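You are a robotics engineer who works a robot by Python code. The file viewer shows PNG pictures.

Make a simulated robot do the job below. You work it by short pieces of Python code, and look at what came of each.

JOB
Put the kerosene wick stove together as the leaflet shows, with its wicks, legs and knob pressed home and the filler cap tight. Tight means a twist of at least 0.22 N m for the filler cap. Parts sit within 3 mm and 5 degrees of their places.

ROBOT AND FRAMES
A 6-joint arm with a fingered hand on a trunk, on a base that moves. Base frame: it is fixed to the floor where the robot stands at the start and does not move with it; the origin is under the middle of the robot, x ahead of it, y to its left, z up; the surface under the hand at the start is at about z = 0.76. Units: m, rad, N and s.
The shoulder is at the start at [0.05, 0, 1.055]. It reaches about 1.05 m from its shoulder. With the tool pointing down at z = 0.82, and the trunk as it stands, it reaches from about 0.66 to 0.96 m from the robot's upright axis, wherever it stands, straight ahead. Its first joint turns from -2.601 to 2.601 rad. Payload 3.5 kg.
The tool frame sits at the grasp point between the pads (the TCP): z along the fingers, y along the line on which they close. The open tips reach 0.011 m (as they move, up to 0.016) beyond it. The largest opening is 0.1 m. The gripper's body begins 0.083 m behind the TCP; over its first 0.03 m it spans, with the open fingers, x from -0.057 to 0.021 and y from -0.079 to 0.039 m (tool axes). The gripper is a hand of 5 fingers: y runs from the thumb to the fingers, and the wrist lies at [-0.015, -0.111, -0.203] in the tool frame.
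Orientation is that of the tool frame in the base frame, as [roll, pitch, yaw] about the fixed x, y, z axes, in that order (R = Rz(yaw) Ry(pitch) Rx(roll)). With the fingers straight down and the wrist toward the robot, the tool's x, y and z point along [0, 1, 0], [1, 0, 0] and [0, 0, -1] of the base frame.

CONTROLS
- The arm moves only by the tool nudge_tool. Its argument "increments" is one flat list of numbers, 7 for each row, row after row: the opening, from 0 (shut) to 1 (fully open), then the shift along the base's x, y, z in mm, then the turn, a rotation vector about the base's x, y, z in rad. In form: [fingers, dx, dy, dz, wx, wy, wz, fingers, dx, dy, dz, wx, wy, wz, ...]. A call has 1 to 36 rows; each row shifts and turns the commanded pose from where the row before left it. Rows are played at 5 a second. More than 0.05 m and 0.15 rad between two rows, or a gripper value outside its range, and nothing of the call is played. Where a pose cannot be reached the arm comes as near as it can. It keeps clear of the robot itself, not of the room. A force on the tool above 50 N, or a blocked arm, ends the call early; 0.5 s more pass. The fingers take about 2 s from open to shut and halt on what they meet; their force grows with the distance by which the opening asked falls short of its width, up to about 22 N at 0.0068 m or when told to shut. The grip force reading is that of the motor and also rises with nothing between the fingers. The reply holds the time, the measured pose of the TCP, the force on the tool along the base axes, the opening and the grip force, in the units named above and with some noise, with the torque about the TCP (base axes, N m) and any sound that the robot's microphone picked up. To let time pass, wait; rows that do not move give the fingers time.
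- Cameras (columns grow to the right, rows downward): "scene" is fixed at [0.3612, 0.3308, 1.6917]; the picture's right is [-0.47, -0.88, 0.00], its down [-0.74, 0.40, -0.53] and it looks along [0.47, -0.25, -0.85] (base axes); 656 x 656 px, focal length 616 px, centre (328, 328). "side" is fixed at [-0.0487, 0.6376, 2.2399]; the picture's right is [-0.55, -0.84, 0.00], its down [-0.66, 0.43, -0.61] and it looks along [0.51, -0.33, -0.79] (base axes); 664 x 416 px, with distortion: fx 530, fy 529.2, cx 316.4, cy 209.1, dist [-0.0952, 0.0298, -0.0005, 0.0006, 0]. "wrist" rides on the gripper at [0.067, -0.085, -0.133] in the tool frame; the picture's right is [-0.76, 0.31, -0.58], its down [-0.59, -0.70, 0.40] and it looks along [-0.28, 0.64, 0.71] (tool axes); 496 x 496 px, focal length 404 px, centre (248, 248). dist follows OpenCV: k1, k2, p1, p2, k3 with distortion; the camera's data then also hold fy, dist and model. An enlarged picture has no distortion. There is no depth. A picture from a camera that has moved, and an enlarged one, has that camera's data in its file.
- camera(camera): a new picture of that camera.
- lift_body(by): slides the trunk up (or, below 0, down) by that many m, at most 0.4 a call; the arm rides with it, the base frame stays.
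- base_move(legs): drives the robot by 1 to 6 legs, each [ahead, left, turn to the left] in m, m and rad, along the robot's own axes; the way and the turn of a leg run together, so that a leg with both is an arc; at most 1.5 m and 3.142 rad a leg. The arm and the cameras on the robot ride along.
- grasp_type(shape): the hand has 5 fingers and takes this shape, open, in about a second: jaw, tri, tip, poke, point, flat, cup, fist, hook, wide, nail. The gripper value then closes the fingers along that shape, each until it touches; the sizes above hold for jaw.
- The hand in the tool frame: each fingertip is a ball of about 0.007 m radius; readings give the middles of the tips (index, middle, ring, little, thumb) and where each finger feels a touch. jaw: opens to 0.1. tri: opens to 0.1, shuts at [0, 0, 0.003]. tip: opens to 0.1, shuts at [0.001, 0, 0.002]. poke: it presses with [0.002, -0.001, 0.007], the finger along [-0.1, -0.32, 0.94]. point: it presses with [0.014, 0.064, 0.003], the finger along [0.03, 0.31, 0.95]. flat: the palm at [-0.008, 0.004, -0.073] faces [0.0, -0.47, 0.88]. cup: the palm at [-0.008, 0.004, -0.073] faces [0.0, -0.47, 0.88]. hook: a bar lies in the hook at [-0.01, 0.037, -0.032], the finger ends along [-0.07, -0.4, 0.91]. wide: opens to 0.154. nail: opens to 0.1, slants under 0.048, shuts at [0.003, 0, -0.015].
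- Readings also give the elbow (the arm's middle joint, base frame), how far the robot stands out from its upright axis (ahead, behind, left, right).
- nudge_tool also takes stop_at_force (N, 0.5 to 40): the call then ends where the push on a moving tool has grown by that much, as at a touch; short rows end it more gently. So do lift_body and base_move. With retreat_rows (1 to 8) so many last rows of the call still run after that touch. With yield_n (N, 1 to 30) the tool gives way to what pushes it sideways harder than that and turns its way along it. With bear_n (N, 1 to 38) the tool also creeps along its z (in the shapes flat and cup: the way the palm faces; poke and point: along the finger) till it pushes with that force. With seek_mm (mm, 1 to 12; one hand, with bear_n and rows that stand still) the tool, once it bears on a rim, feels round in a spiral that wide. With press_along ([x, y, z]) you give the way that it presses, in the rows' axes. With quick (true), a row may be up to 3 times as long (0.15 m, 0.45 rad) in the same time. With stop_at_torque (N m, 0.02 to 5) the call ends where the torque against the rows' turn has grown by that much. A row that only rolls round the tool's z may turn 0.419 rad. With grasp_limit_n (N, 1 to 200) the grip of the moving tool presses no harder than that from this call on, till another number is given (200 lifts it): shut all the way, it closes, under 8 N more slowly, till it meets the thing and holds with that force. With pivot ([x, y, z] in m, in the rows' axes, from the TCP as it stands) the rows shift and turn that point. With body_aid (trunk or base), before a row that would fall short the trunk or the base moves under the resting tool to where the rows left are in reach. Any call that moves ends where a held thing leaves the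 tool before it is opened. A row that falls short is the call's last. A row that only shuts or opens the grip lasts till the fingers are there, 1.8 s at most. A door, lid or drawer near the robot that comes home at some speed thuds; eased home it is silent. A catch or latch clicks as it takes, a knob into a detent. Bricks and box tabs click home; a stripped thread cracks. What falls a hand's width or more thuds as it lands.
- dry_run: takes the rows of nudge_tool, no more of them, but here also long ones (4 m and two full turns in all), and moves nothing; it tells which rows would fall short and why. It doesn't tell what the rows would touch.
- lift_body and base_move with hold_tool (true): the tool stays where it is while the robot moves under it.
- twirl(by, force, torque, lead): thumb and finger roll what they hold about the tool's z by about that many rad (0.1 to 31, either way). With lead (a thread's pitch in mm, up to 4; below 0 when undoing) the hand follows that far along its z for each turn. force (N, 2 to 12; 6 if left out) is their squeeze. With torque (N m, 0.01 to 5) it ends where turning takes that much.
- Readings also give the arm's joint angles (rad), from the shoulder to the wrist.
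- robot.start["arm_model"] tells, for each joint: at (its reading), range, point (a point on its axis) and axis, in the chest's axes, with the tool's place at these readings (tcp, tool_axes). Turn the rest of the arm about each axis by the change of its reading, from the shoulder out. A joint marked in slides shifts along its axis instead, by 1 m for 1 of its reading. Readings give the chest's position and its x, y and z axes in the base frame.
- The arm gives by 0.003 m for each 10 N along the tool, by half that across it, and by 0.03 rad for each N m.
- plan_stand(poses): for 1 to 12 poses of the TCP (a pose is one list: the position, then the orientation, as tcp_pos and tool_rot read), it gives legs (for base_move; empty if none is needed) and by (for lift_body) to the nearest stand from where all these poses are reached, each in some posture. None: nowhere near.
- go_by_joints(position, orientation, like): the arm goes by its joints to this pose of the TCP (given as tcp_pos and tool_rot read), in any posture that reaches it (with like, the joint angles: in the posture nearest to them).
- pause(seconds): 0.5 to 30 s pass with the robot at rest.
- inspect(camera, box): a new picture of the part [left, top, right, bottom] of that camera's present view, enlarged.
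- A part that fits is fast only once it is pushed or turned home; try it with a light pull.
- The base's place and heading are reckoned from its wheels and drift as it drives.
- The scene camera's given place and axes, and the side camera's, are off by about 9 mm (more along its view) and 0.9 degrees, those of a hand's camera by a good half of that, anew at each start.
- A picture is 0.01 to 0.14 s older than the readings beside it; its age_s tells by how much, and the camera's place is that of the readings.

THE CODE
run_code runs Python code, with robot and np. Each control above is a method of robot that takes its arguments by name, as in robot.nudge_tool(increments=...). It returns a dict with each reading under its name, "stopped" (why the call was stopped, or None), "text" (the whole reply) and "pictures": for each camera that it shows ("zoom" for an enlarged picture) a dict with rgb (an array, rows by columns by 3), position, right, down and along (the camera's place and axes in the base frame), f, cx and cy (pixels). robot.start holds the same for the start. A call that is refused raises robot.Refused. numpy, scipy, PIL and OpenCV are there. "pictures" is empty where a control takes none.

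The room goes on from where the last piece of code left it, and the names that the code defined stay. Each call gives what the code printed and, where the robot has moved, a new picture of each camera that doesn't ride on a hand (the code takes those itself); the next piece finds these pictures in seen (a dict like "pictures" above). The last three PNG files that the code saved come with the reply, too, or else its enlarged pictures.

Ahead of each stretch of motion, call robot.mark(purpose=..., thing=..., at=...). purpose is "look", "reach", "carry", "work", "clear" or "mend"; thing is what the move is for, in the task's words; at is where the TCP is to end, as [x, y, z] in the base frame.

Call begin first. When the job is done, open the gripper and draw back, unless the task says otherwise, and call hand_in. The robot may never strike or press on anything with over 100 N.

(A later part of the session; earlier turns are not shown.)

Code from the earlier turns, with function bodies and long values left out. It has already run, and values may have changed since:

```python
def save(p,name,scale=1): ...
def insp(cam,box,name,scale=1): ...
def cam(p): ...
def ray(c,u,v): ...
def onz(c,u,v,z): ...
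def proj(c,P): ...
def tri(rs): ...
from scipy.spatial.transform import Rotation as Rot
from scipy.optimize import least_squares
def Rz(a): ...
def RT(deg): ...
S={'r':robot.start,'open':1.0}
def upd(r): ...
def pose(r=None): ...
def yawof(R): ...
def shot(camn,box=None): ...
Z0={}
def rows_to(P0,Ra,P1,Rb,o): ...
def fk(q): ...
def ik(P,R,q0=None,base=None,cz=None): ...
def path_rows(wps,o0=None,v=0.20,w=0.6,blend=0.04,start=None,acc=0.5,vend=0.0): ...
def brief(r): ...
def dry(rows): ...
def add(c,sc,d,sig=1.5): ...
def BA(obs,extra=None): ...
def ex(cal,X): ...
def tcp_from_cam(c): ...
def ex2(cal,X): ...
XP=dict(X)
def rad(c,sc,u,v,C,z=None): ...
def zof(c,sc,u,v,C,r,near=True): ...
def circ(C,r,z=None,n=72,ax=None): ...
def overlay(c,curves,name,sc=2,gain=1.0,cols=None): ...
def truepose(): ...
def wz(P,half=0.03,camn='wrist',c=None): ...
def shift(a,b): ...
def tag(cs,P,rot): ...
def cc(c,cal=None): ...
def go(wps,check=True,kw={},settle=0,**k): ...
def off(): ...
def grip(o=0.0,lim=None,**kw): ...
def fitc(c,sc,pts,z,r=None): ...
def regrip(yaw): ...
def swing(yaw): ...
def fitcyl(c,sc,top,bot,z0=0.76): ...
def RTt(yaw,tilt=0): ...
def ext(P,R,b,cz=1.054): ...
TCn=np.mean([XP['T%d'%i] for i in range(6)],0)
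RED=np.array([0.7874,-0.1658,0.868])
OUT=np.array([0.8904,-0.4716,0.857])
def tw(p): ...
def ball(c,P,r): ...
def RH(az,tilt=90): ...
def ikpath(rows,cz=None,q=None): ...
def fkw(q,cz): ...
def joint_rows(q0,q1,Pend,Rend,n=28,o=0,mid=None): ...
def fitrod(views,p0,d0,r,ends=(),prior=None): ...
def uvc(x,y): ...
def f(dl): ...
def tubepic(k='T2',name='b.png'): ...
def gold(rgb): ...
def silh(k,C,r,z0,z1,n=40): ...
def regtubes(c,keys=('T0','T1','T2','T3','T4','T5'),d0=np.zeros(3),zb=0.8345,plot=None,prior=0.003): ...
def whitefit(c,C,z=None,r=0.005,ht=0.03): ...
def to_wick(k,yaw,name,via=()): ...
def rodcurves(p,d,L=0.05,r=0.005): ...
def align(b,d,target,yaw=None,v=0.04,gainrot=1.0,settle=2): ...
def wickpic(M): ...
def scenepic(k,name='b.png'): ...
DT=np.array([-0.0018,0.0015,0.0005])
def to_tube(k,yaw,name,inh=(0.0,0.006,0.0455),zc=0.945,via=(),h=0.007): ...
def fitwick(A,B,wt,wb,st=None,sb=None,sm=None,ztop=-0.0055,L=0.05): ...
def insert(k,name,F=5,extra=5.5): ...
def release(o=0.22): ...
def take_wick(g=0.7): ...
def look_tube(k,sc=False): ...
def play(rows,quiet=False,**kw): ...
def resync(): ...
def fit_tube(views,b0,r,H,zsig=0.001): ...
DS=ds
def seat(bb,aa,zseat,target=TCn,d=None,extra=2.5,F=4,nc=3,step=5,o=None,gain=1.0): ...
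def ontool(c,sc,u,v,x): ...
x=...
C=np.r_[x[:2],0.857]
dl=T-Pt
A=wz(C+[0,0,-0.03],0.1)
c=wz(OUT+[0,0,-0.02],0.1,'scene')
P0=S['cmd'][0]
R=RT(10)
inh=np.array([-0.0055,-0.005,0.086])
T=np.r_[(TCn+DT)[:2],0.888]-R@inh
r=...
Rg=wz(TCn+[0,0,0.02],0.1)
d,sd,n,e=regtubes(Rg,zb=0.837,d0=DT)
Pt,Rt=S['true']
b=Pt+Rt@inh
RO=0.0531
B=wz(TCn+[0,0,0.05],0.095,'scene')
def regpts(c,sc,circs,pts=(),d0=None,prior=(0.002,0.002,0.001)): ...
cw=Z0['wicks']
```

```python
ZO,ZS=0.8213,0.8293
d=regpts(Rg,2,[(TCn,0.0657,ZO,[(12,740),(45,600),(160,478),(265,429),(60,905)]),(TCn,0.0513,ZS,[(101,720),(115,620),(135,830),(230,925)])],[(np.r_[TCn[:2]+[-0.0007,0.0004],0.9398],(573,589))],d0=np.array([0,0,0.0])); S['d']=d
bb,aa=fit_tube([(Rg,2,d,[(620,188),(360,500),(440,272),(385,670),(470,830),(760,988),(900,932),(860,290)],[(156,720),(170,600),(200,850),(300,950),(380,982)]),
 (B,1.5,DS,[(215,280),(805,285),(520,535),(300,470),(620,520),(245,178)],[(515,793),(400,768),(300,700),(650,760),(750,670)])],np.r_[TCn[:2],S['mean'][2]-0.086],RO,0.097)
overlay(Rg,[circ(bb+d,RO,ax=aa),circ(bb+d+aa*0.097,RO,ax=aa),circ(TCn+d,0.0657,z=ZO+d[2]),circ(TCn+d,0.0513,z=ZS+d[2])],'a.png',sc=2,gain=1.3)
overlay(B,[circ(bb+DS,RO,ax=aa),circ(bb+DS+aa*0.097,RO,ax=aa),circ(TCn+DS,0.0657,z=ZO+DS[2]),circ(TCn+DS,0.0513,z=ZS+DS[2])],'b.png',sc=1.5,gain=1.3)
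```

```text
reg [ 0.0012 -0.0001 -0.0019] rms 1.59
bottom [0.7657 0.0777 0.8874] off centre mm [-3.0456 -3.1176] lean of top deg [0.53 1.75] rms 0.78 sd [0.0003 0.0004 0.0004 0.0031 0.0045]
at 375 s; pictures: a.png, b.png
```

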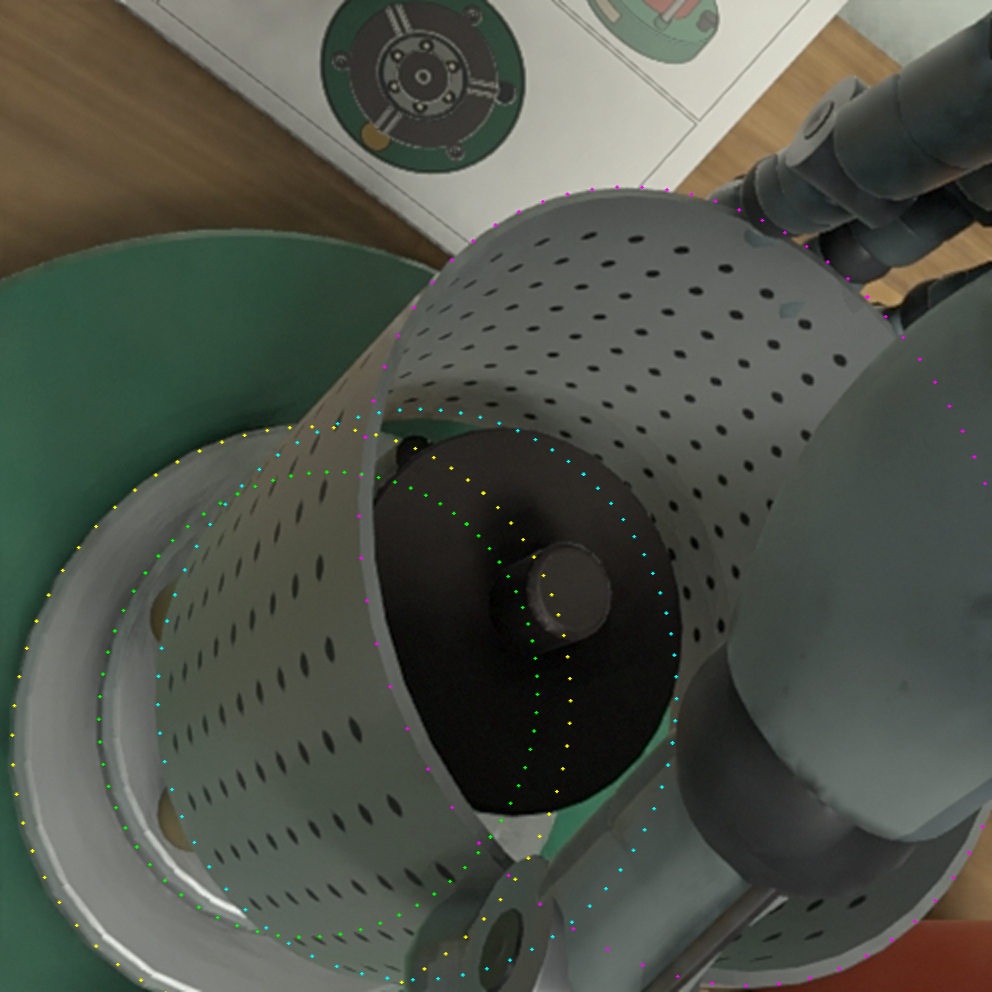

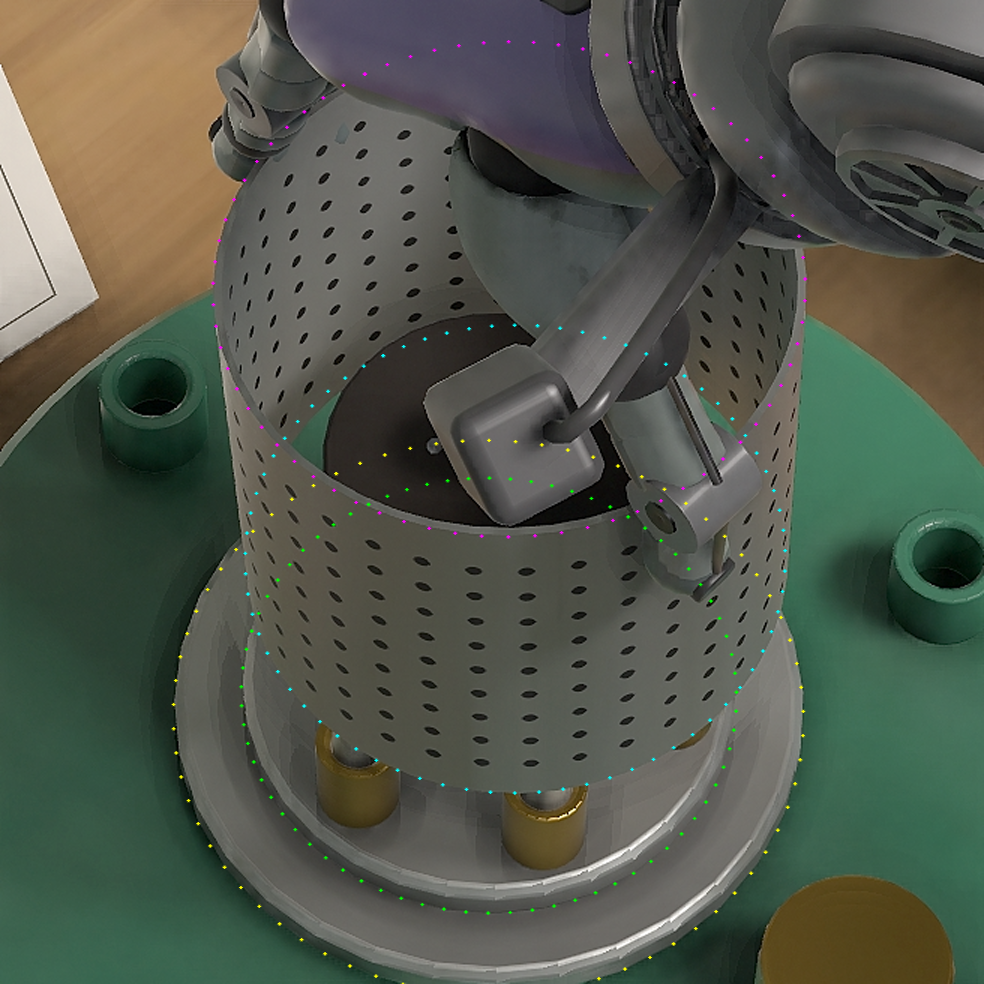

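```python
def lower_to(bb,aa,z,target=TCn,d=None,v=0.05,**kw):
    d=S['d'] if d is None else d
    Pt,Rt=S['true']; ax=np.cross(aa,[0,0,1]); Q=Rot.from_rotvec(ax).as_matrix()
    b2=Pt+Q@(bb+d-Pt)-d; sh=np.r_[(target[:2]-b2[:2]),z-b2[2]]; print('shift',sh*1000,'rot',np.degrees(ax))
    P0,R0=S['cmd']; return go([(P0+sh*[1,1,0.35],Q@R0,None),(P0+sh,None,None)],v=v,w=0.2,blend=0.006,settle=2,**kw)
r=lower_to(bb,aa,0.8415)
def look_cyl(r,H,zb,half=0.1):
    Rg=wz(TCn+[0,0,-0.005],half); b=np.r_[TCn[:2],zb]; d=S['d']
    overlay(Rg,[circ(b+d,r),circ(b+d+[0,0,H],r),circ(TCn+d,0.0657,z=ZO+d[2])],'a.png',sc=2,gain=1.3)
    B=wz(TCn+[0,0,0.02],0.095,'scene'); overlay(B,[circ(b+DS,r),circ(b+DS+[0,0,H],r)],'b.png',sc=1.5,gain=1.3); return Rg,B
Rg,B=look_cyl(RO,0.097,0.8415)
```

```text
shift [  2.2449   0.4649 -45.5478] rot [ 1.7511 -0.5285  0.    ]
t 376.5 P [0.7752 0.0888 0.9277] yaw 9.7 tilt [ 1.56 -0.64] F [0.5, 0.3, -2.2] T [0.0, 0.05, -0.01] gap 0.1009 g 12.0 stop None
   | mean force: [-0.2, -0.13, -0.89]
   | touch: [[0.0063, 0.046, -0.0087], [-0.0099, 0.0481, 0.0029], [-0.0247, 0.0459, -0.0067], -, [-0.0004, -0.0592, -0.0042]]
   | joints allow a turn about the tool's z of: [1.571, -1.571]
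   cam [0.7748 0.0874 0.9274] mean-cmd mm [ 1.6 -1.  -0.5] rot [ 1.52 -0.68] yaw 9.63
at 377 s; pictures: scene, side, a.png, b.png
```

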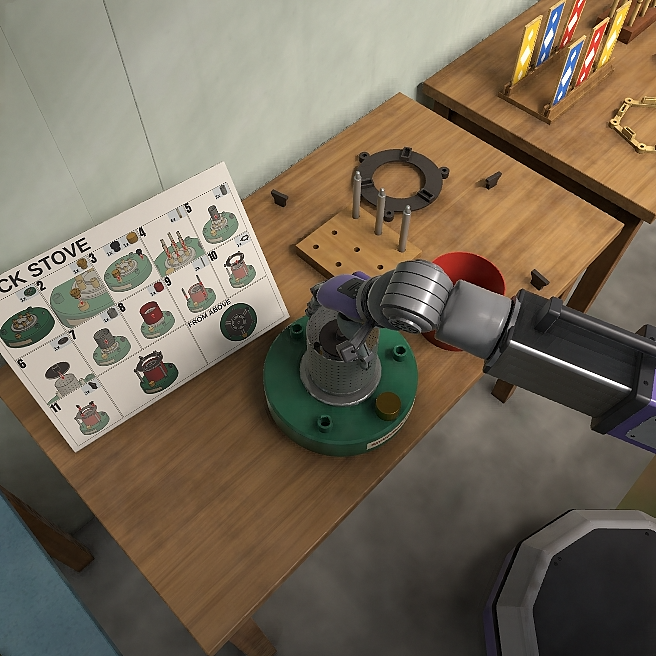

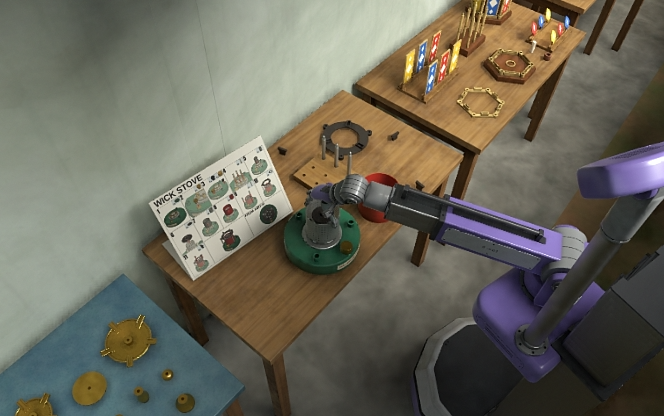

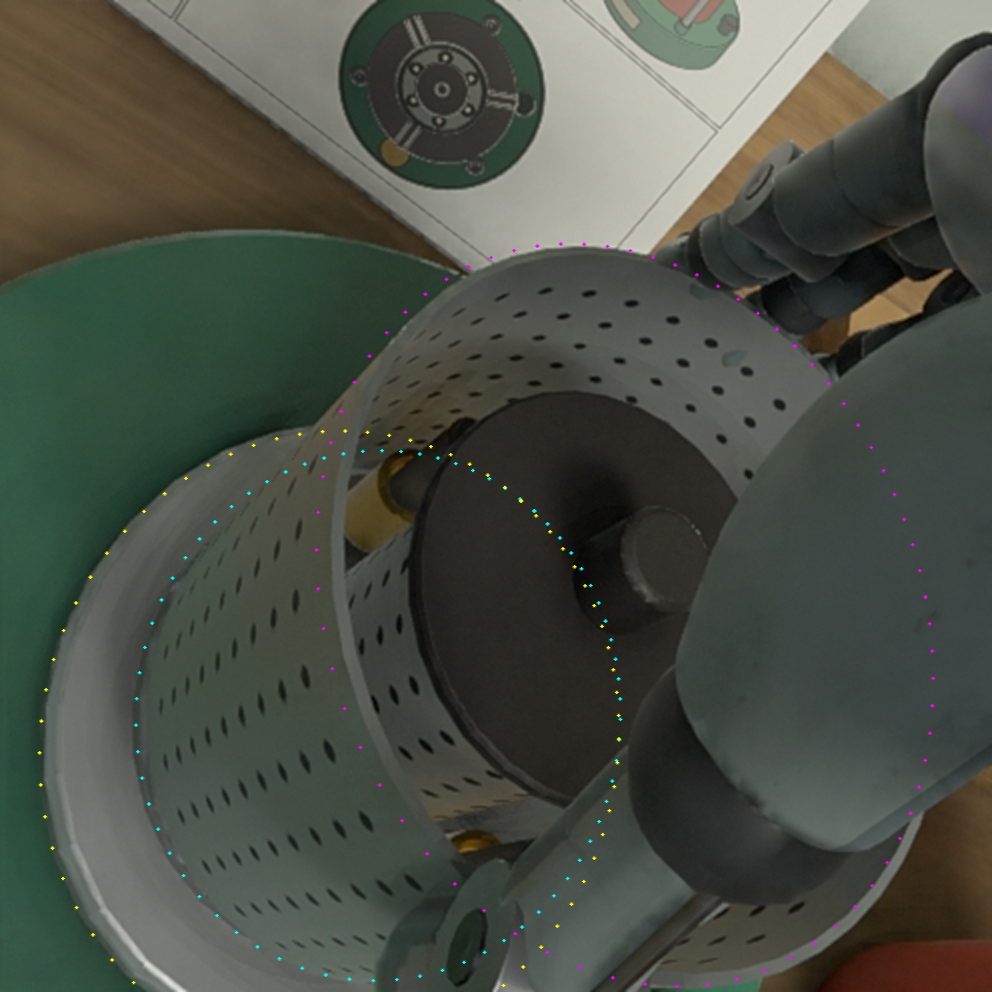

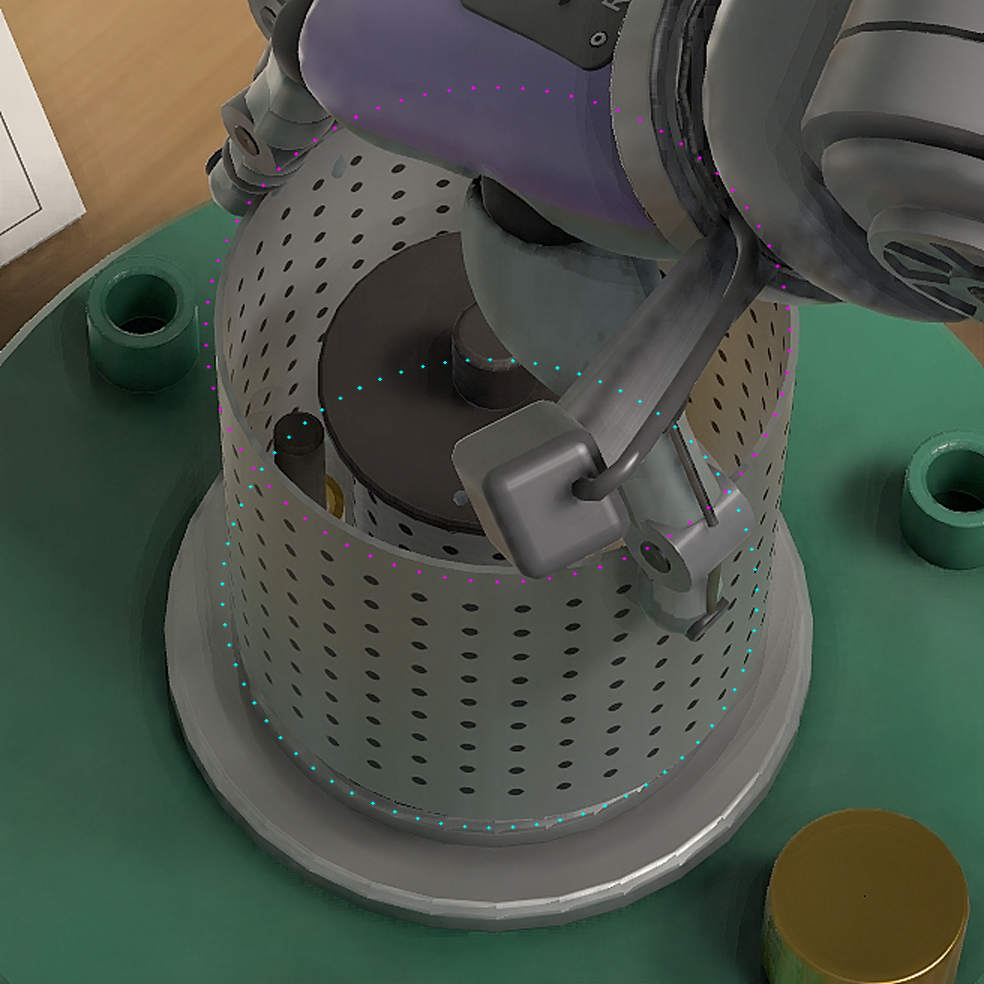

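```python
d=regpts(Rg,2,[(TCn,0.0657,ZO,[(43,750),(75,612),(190,480),(300,427),(75,900),(125,975)])],[(np.r_[TCn[:2]+[-0.0007,0.0004],0.9398],(669,557))],d0=S['d']); S['d']=d
bb,aa=fit_tube([(Rg,2,d,[(585,246),(331,540),(415,310),(350,690),(430,845),(705,988),(880,900),(825,378)],[(143,735),(160,625),(185,870),(270,952),(370,980)]),
 (B,1.5,DS,[(216,320),(798,330),(500,574),(300,510),(248,210),(400,557)],[(500,821),(400,803),(300,750),(650,775),(240,660)])],np.r_[TCn[:2],S['mean'][2]-0.0855],RO,0.097)
if np.linalg.norm((bb-TCn)[:2])<0.004:
    r=seat(bb,aa,ZS,nc=1,step=2.2,F=4,gain=0.5)
    Rg,B=look_cyl(RO,0.097,ZS)
```

```text
reg [ 0.0019  0.0002 -0.0028] rms 1.68
bottom [0.7687 0.0796 0.8426] off centre mm [-0.1132 -1.2038] lean of top deg [-0.04 -0.24] rms 1.28 sd [0.0003 0.0003 0.0005 0.0032 0.0038]
shift [  0.1436   1.3834 -13.3317] rot [-0.1175  0.0199  0.    ]
t 378.8 P [0.7746 0.0909 0.9151] yaw 9.7 tilt [ 1.58 -0.75] F [0.2, 0.2, 1.3] T [-0.01, -0.07, 0.0] gap 0.101 g 12.0 stop stopped in row 8: the force on the tool changed by as much as was asked; the commanded pose now lies on the row's line, as far along as the tool got
   | touch: [[0.0063, 0.046, -0.0086], [-0.0102, 0.0482, 0.0031], [-0.0257, 0.0463, -0.0075], -, [-0.0012, -0.0595, -0.0039]]
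   | joints allow a turn about the tool's z of: [1.571, -1.571]
   | stopped in row 8: the force on the tool changed by as much as was asked; the commanded pose now lies on the row's line, as far along as the tool got
   cam [0.773  0.0904 0.9148] mean-cmd mm [-0.3  0.4  2.9] rot [ 1.65 -0.78] yaw 9.69
[[0.0066, 0.0535, 0.0013], [-0.0108, 0.0528, 0.0039], [-0.0271, 0.0506, 0.0009], [-0.0434, 0.0472, -0.0174], [0.0004, -0.0643, 0.0015]]
went down mm 12.646019707783896 of 13.331730227375104
at 379 s; pictures: scene, side, a.png, b.png
```

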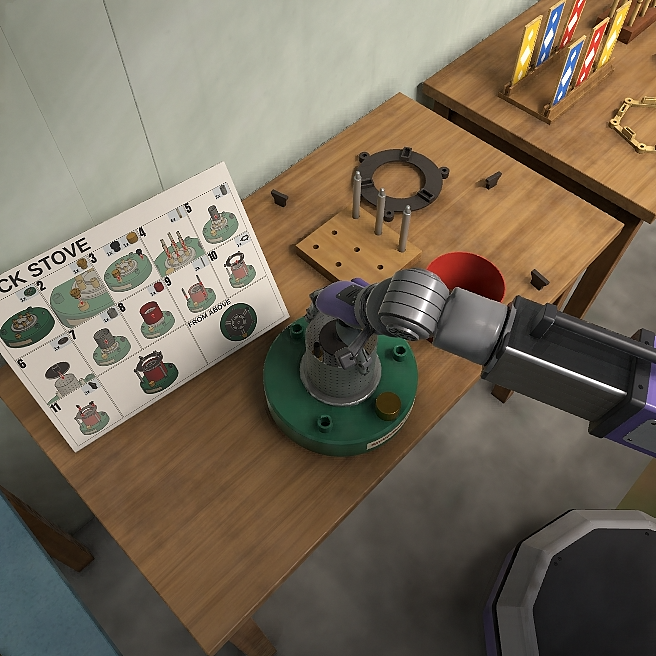

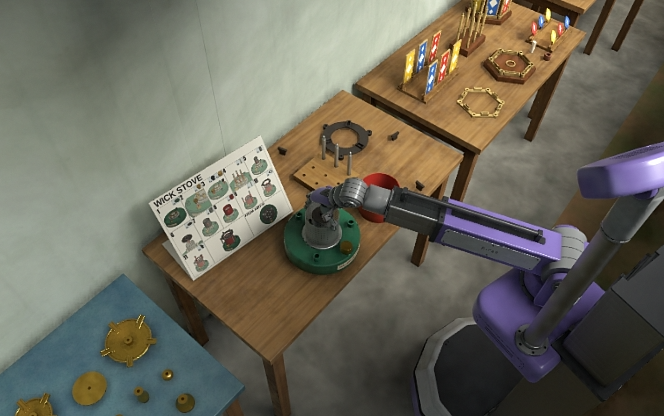

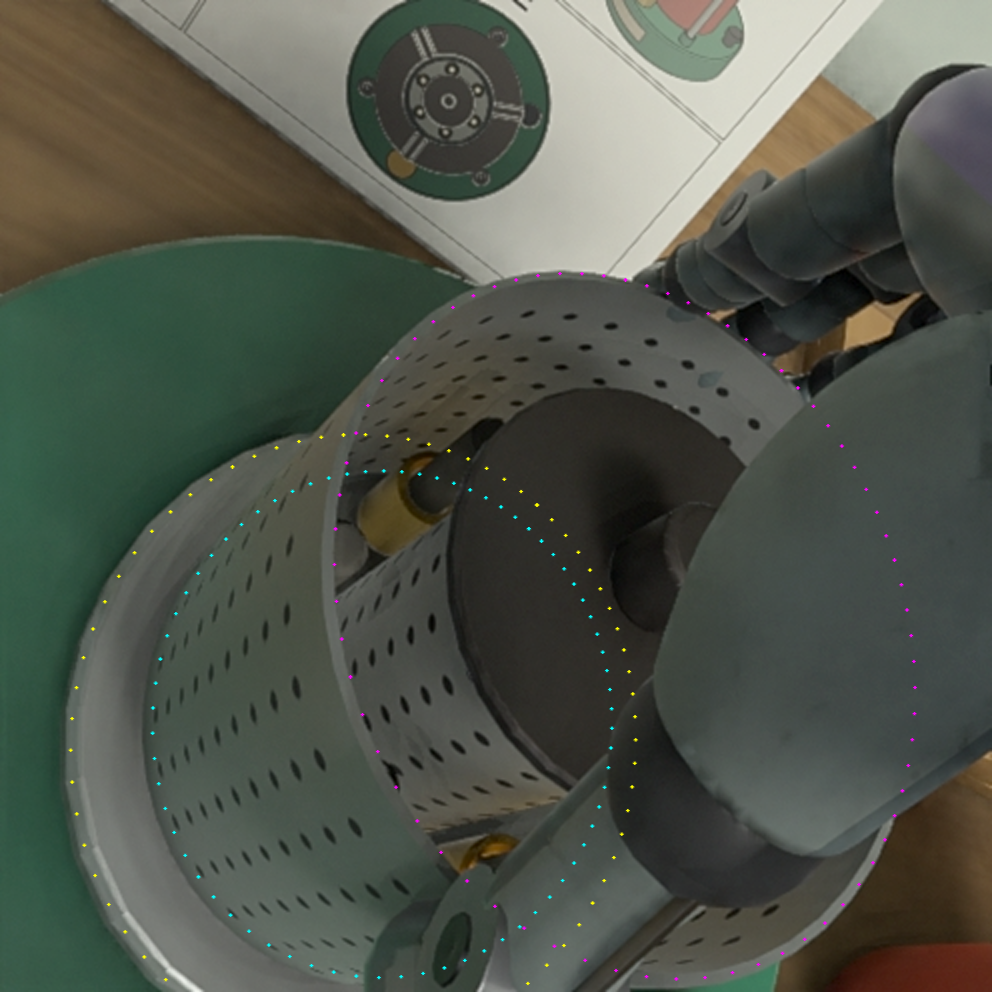

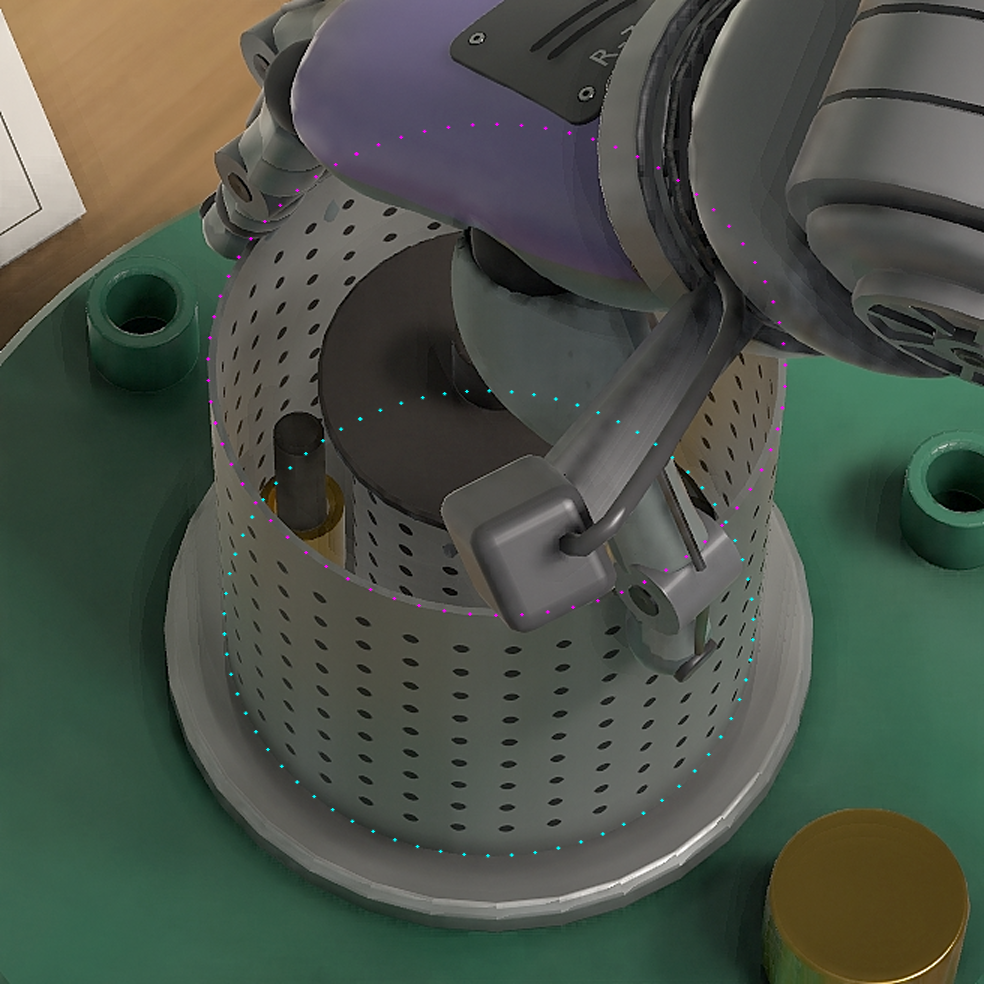

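```python
robot.mark(purpose='clear',thing='outer sleeve',at=[0.774,0.09,0.965])
release(0.86)
P0=S['cmd'][0]; R=RT(-8); T=RED+[0,0,-0.013]-R@np.array([-0.006,0.001,0])
robot.mark(purpose='reach',thing='red drum',at=[float(x) for x in T])
r=go([(np.r_[P0[:2],0.968],None,0.9),(np.r_[T[:2]+[0.005,0.04],0.95],R,1.0),(T+[0,0,0.035],R,1.0)],v=0.2,blend=0.03,settle=2); print(r['fingertips'])
A=wz(RED+[0,0,-0.03],0.12); overlay(A,[circ(RED,0.0676),circ(RED,0.0676,z=.76)],'a.png',sc=2,gain=1.2)
Z0['outer_on']=B=wz(TCn+[0,0,0.02],0.095,'scene'); b=np.r_[TCn[:2],ZS]; overlay(B,[circ(b+DS,RO),circ(b+DS+[0,0,0.097],RO),circ(TCn+DS,0.0065,z=0.9398+DS[2],n=20)],'b.png',sc=1.5,gain=1.3)
```

```text
t 383.0 P [ 0.7869 -0.1572  0.8906] yaw -7.8 tilt [0.28 0.34] F [0.3, 0.7, -0.1] T [-0.02, -0.02, -0.03] gap 0.1527 g 0.1 stop None
   | mean force: [0.02, -0.24, 0.31]
   | joints allow a turn about the tool's z of: [1.571, -1.571]
   cam [ 0.7872 -0.1582  0.8904] mean-cmd mm [-0.2  2.   0.5] rot [0.12 0.32] yaw -7.86
[[0.0062, 0.0822, -0.0197], [-0.0109, 0.0843, -0.0159], [-0.0267, 0.0835, -0.0203], [-0.0474, 0.0762, -0.0422], [-0.0003, -0.0848, -0.0142]]
at 383 s; pictures: scene, side, a.png, b.png
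```

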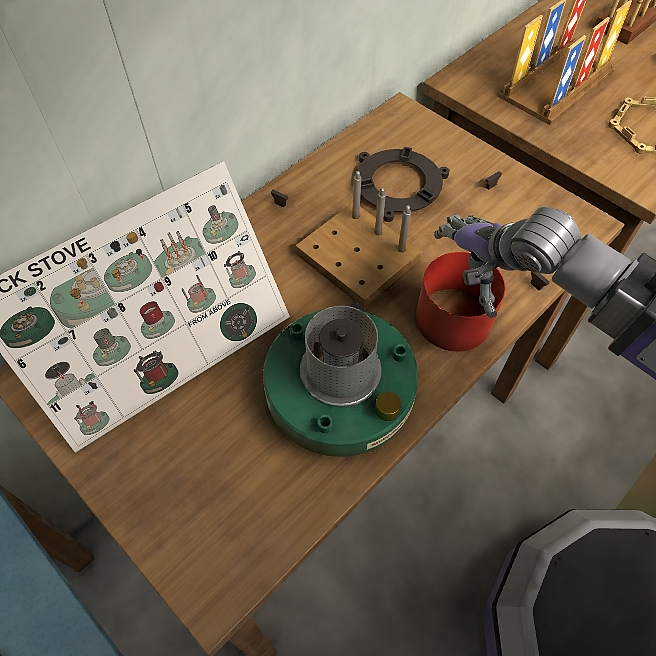

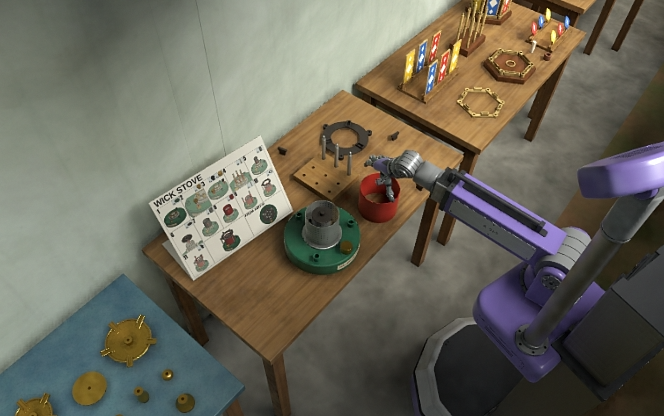

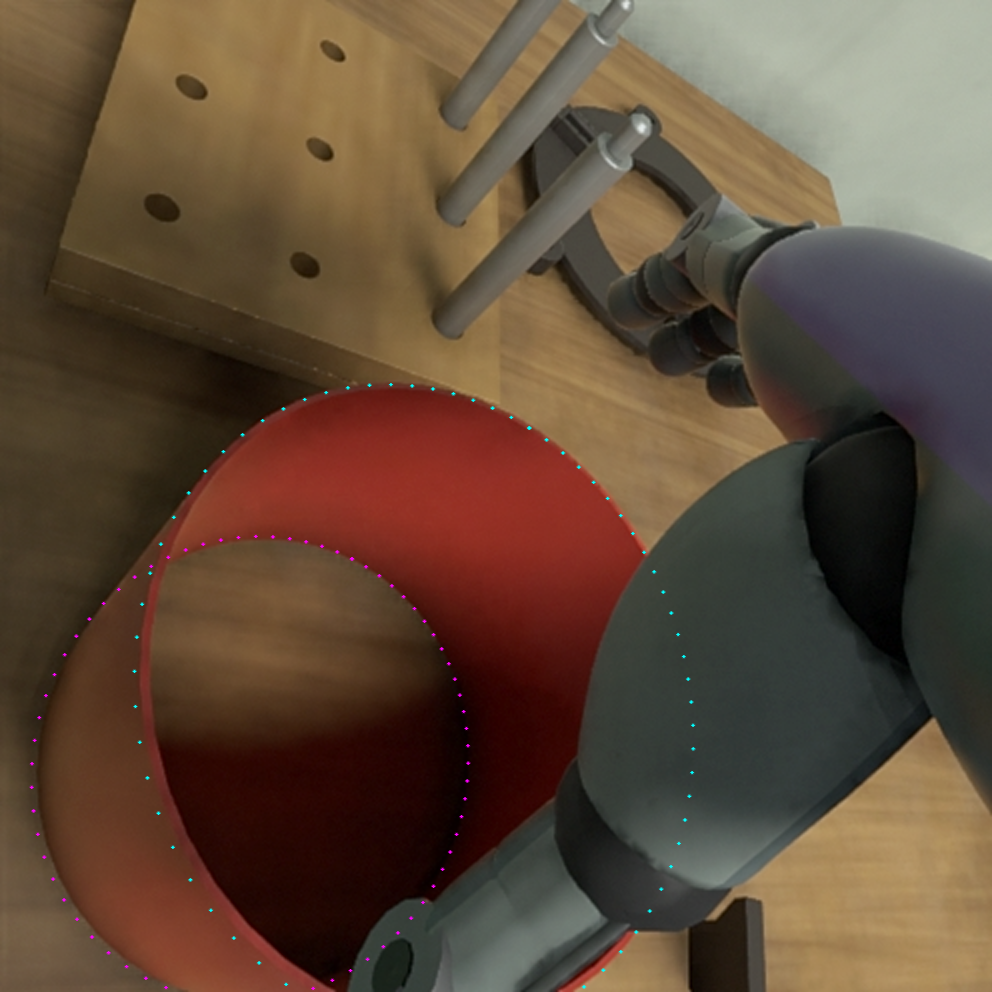

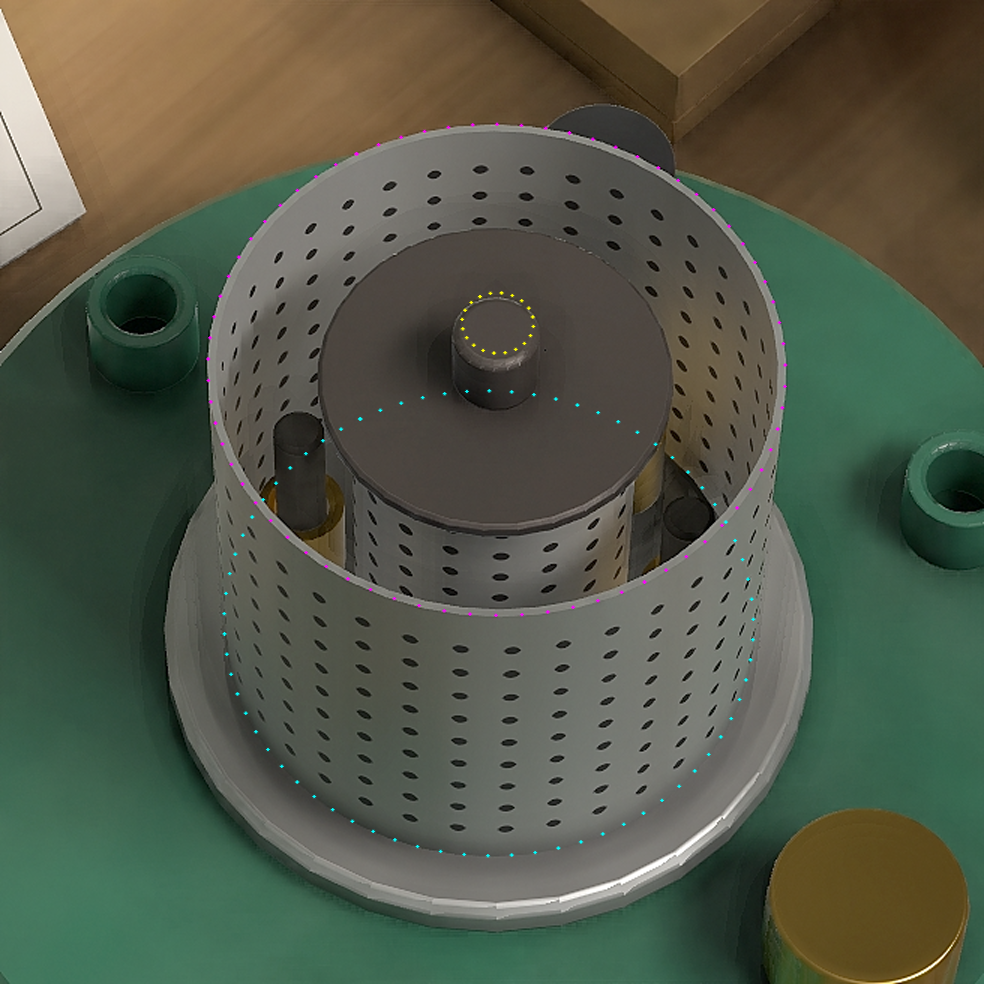

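```python
Z0['legsw']=wz(XP['l0']+[0.02,0,-0.05],0.08)
x,e=fitcyl(A,2,[(400,384),(141,690),(215,468),(560,450),(645,552),(170,820),(240,935),(305,990),(635,935),(580,988)],[(37,770),(70,895),(150,978),(55,670)]); print(x,e)
C=np.r_[x[:2],0.8685]; Pt,Rt=S['true']; print('in tool',Rt.T@(C-Pt))
T=C+[0,0,-0.013]-R@np.array([-0.006,0.001,0]); dl=T-Pt; print(dl*1000)
r=go([(S['cmd'][0]+dl,R,1.0)],v=0.08); print(r['fingertips'])
r=play([[0.7,0,0,0,0,0,0]]*4,grasp_limit_n=10); print(r['fingertips'])
Pt,Rt=S['true']; print('in tool',Rt.T@(C-Pt))
A=wz(C+[0,0,-0.03],0.12); overlay(A,[circ(C,x[2]),circ(C,x[2],z=.76)],'a.png',sc=2,gain=1.2)
c=wz(RED+[0,0,-0.02],0.11,'scene'); overlay(c,[circ(RED,0.0676),circ(RED,0.0676,z=0.76)],'b.png',sc=1.5,gain=1.2)
```

```text
[ 0.7882 -0.1666  0.0676  0.8675] 0.0011648464382614243
in tool [-0.0082  0.0023  0.0219]
[  0.8523  -2.2862 -34.917 ]
t 384.1 P [ 0.788  -0.1615  0.856 ] yaw -7.8 tilt [0.17 0.36] F [0.7, 0.8, -0.4] T [-0.01, 0.01, 0.02] gap 0.1527 g 0.0 stop None
   | joints allow a turn about the tool's z of: [1.745, -2.618]
   cam [ 0.7879 -0.1616  0.8566] mean-cmd mm [-0.1 -0.1  1.1] rot [0.17 0.36] yaw -7.83
[[0.0062, 0.0822, -0.0197], [-0.0109, 0.0843, -0.0159], [-0.0267, 0.0835, -0.0203], [-0.0474, 0.0762, -0.0422], [-0.0003, -0.0848, -0.0142]]
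t 385.7 P [ 0.7873 -0.1603  0.8568] yaw -7.9 tilt [0.12 0.48] F [-0.6, 0.9, 5.6] T [0.04, 0.31, -0.04] gap 0.1345 g 5.2 stop None
   | mean force: [-0.01, 0.42, 3.51]
   | touch: [[0.005, 0.0669, -0.0109], [-0.0104, 0.0682, -0.0112], -, -, [-0.0014, -0.0695, -0.0096]]
   | joints allow a turn about the tool's z of: [1.745, -2.618]
   cam [ 0.7873 -0.1615  0.8583] mean-cmd mm [-0.7  0.6  2. ] rot [0.03 0.42] yaw -7.82
[[0.0055, 0.0718, -0.0114], [-0.0107, 0.0735, -0.0067], [-0.0275, 0.072, -0.0089], [-0.0431, 0.0625, -0.0282], [-0.0007, -0.0794, -0.0098]]
in tool [-0.0049  0.0015 -0.0102]
Traceback (most recent call last):
  File "code148", line 8, in <module>
    A=wz(C+[0,0,-0.03],0.12); overlay(A,[circ(C,x[2]),circ(C,x[2],z=.76)],'a.png',sc=2,gain=1.2)
  File "code16", line 34, in wz
    return shot(camn,[u-h,v-h,u+h,v+h])
  File "code7", line 18, in shot
    r=robot.camera(camera=camn) if box is None else robot.inspect(camera=camn,box=[int(round(b)) for b in box])
                                                    ~~~~~~~~~~~~~^^^^^^^^^^^^^^^^^^^^^^^^^^^^^^^^^^^^^^^^^^^^^^
Refused: -40 is not a number from 0 to 496
at 386 s; pictures: scene, side, 724_zoom.png
```

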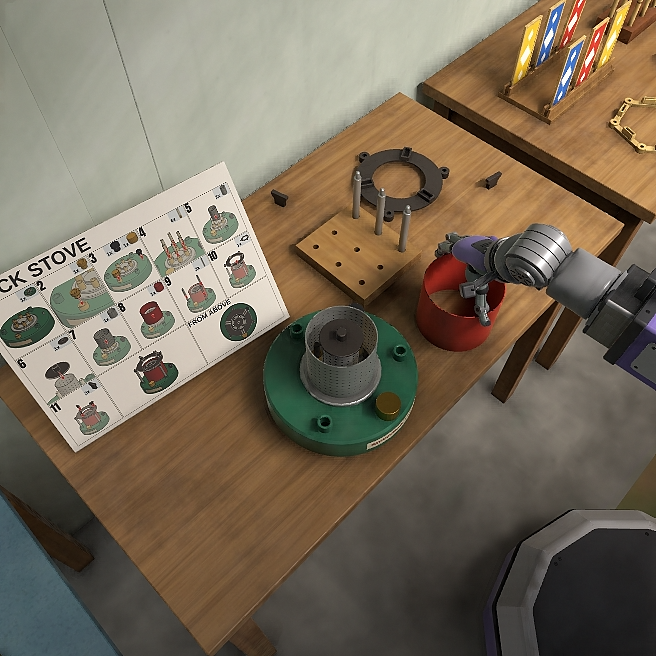

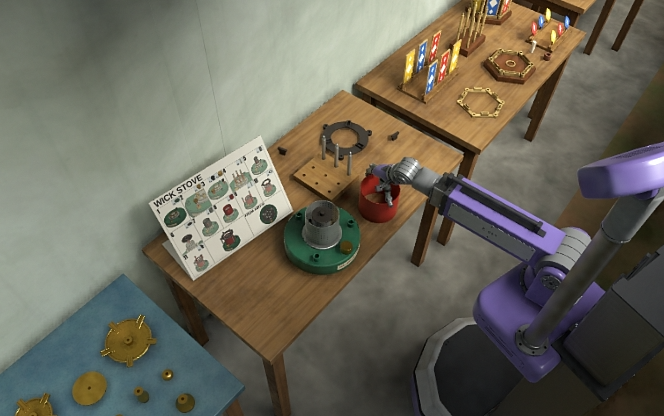

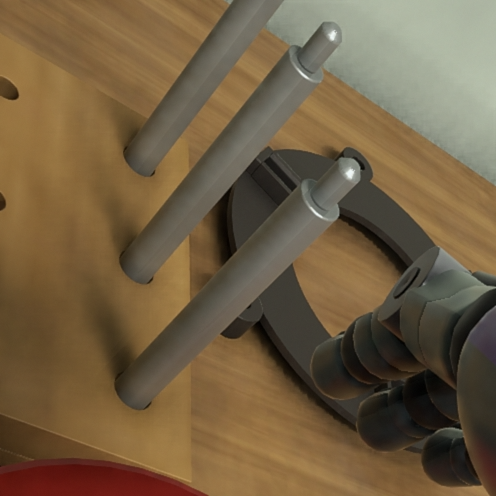

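```python
A=shot('wrist'); overlay(A,[circ(C,x[2]),circ(C,x[2],z=.76)],'a.png',sc=2,gain=1.2)
c=wz(RED+[0,0,-0.02],0.11,'scene'); overlay(c,[circ(RED,0.0676),circ(RED,0.0676,z=0.76)],'b.png',sc=1.5,gain=1.2)
```

```text
at 386 s; pictures: a.png, b.png
```

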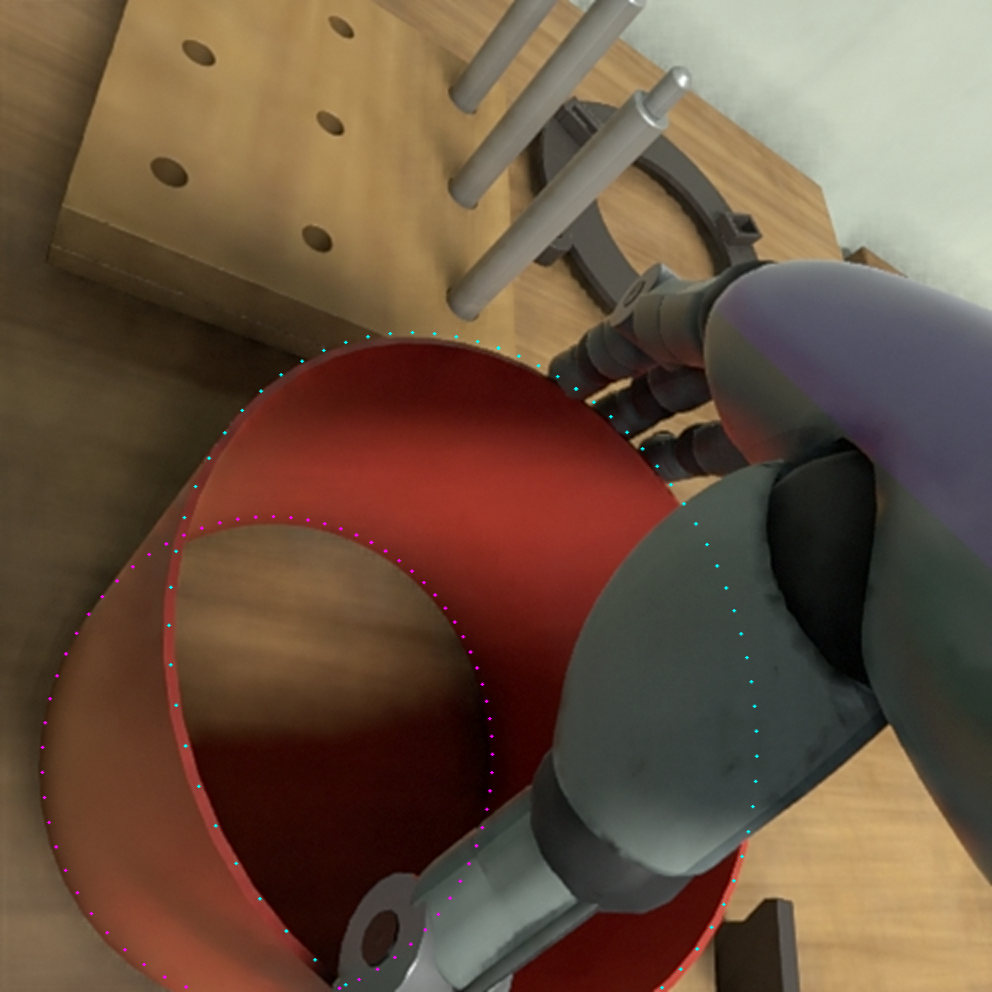

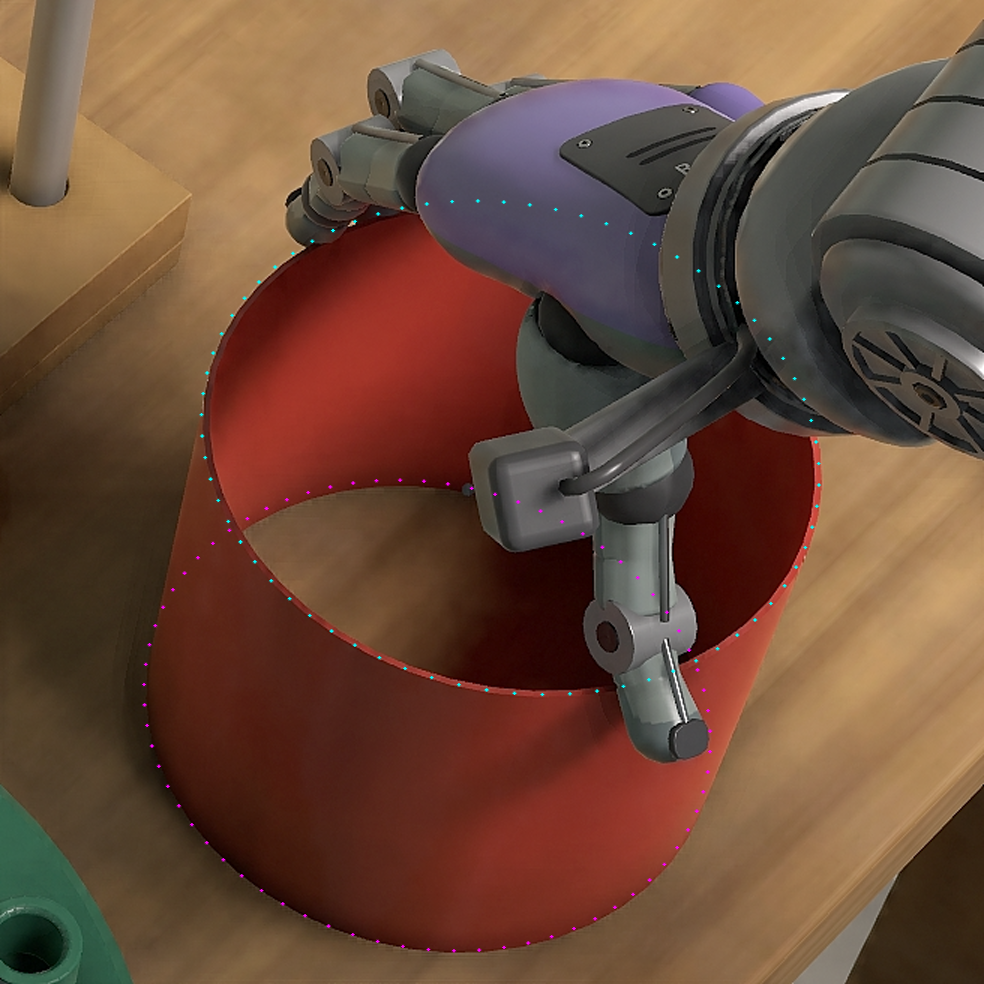

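```python
robot.mark(purpose='carry',thing='red drum',at=[0.772,0.088,0.918])
r=play([[0.7,0,0,0,0,0,0]]*2+[[0.7,0,0,3,0,0,0]]*4+[[0.7,0,0,0,0,0,0]]*3); print(r['fingertips'])
A=shot('wrist'); overlay(A,[circ(C,x[2]),circ(C,x[2],z=.76)],'a.png',sc=2,gain=1.2)
c=wz(RED+[0,0,-0.02],0.11,'scene'); overlay(c,[circ(RED,0.0676),circ(RED,0.0676,z=0.76)],'b.png',sc=1.5,gain=1.2)
```

```text
t 387.7 P [ 0.7884 -0.1616  0.8682] yaw -8.0 tilt [-0.06 -0.03] F [0.2, 0.4, 2.2] T [0.0, -0.1, -0.05] gap 0.1319 g 4.6 stop None
   | mean force: [0.31, -0.06, 1.45]
   | touch: [-, [-0.0113, 0.0688, -0.0004], -, -, [-0.0007, -0.0677, 0.0004]]
   | joints allow a turn about the tool's z of: [1.745, -1.745]
   cam [ 0.7881 -0.1615  0.8675] mean-cmd mm [ 0.2 -0.1  0.3] rot [-0.12  0.05] yaw -7.91
[[0.0056, 0.0647, -0.0075], [-0.0105, 0.0706, -0.0045], [-0.0281, 0.0718, -0.0093], [-0.043, 0.0601, -0.0255], [0.0001, -0.0719, -0.0055]]
at 388 s; pictures: scene, side, a.png, b.png
```

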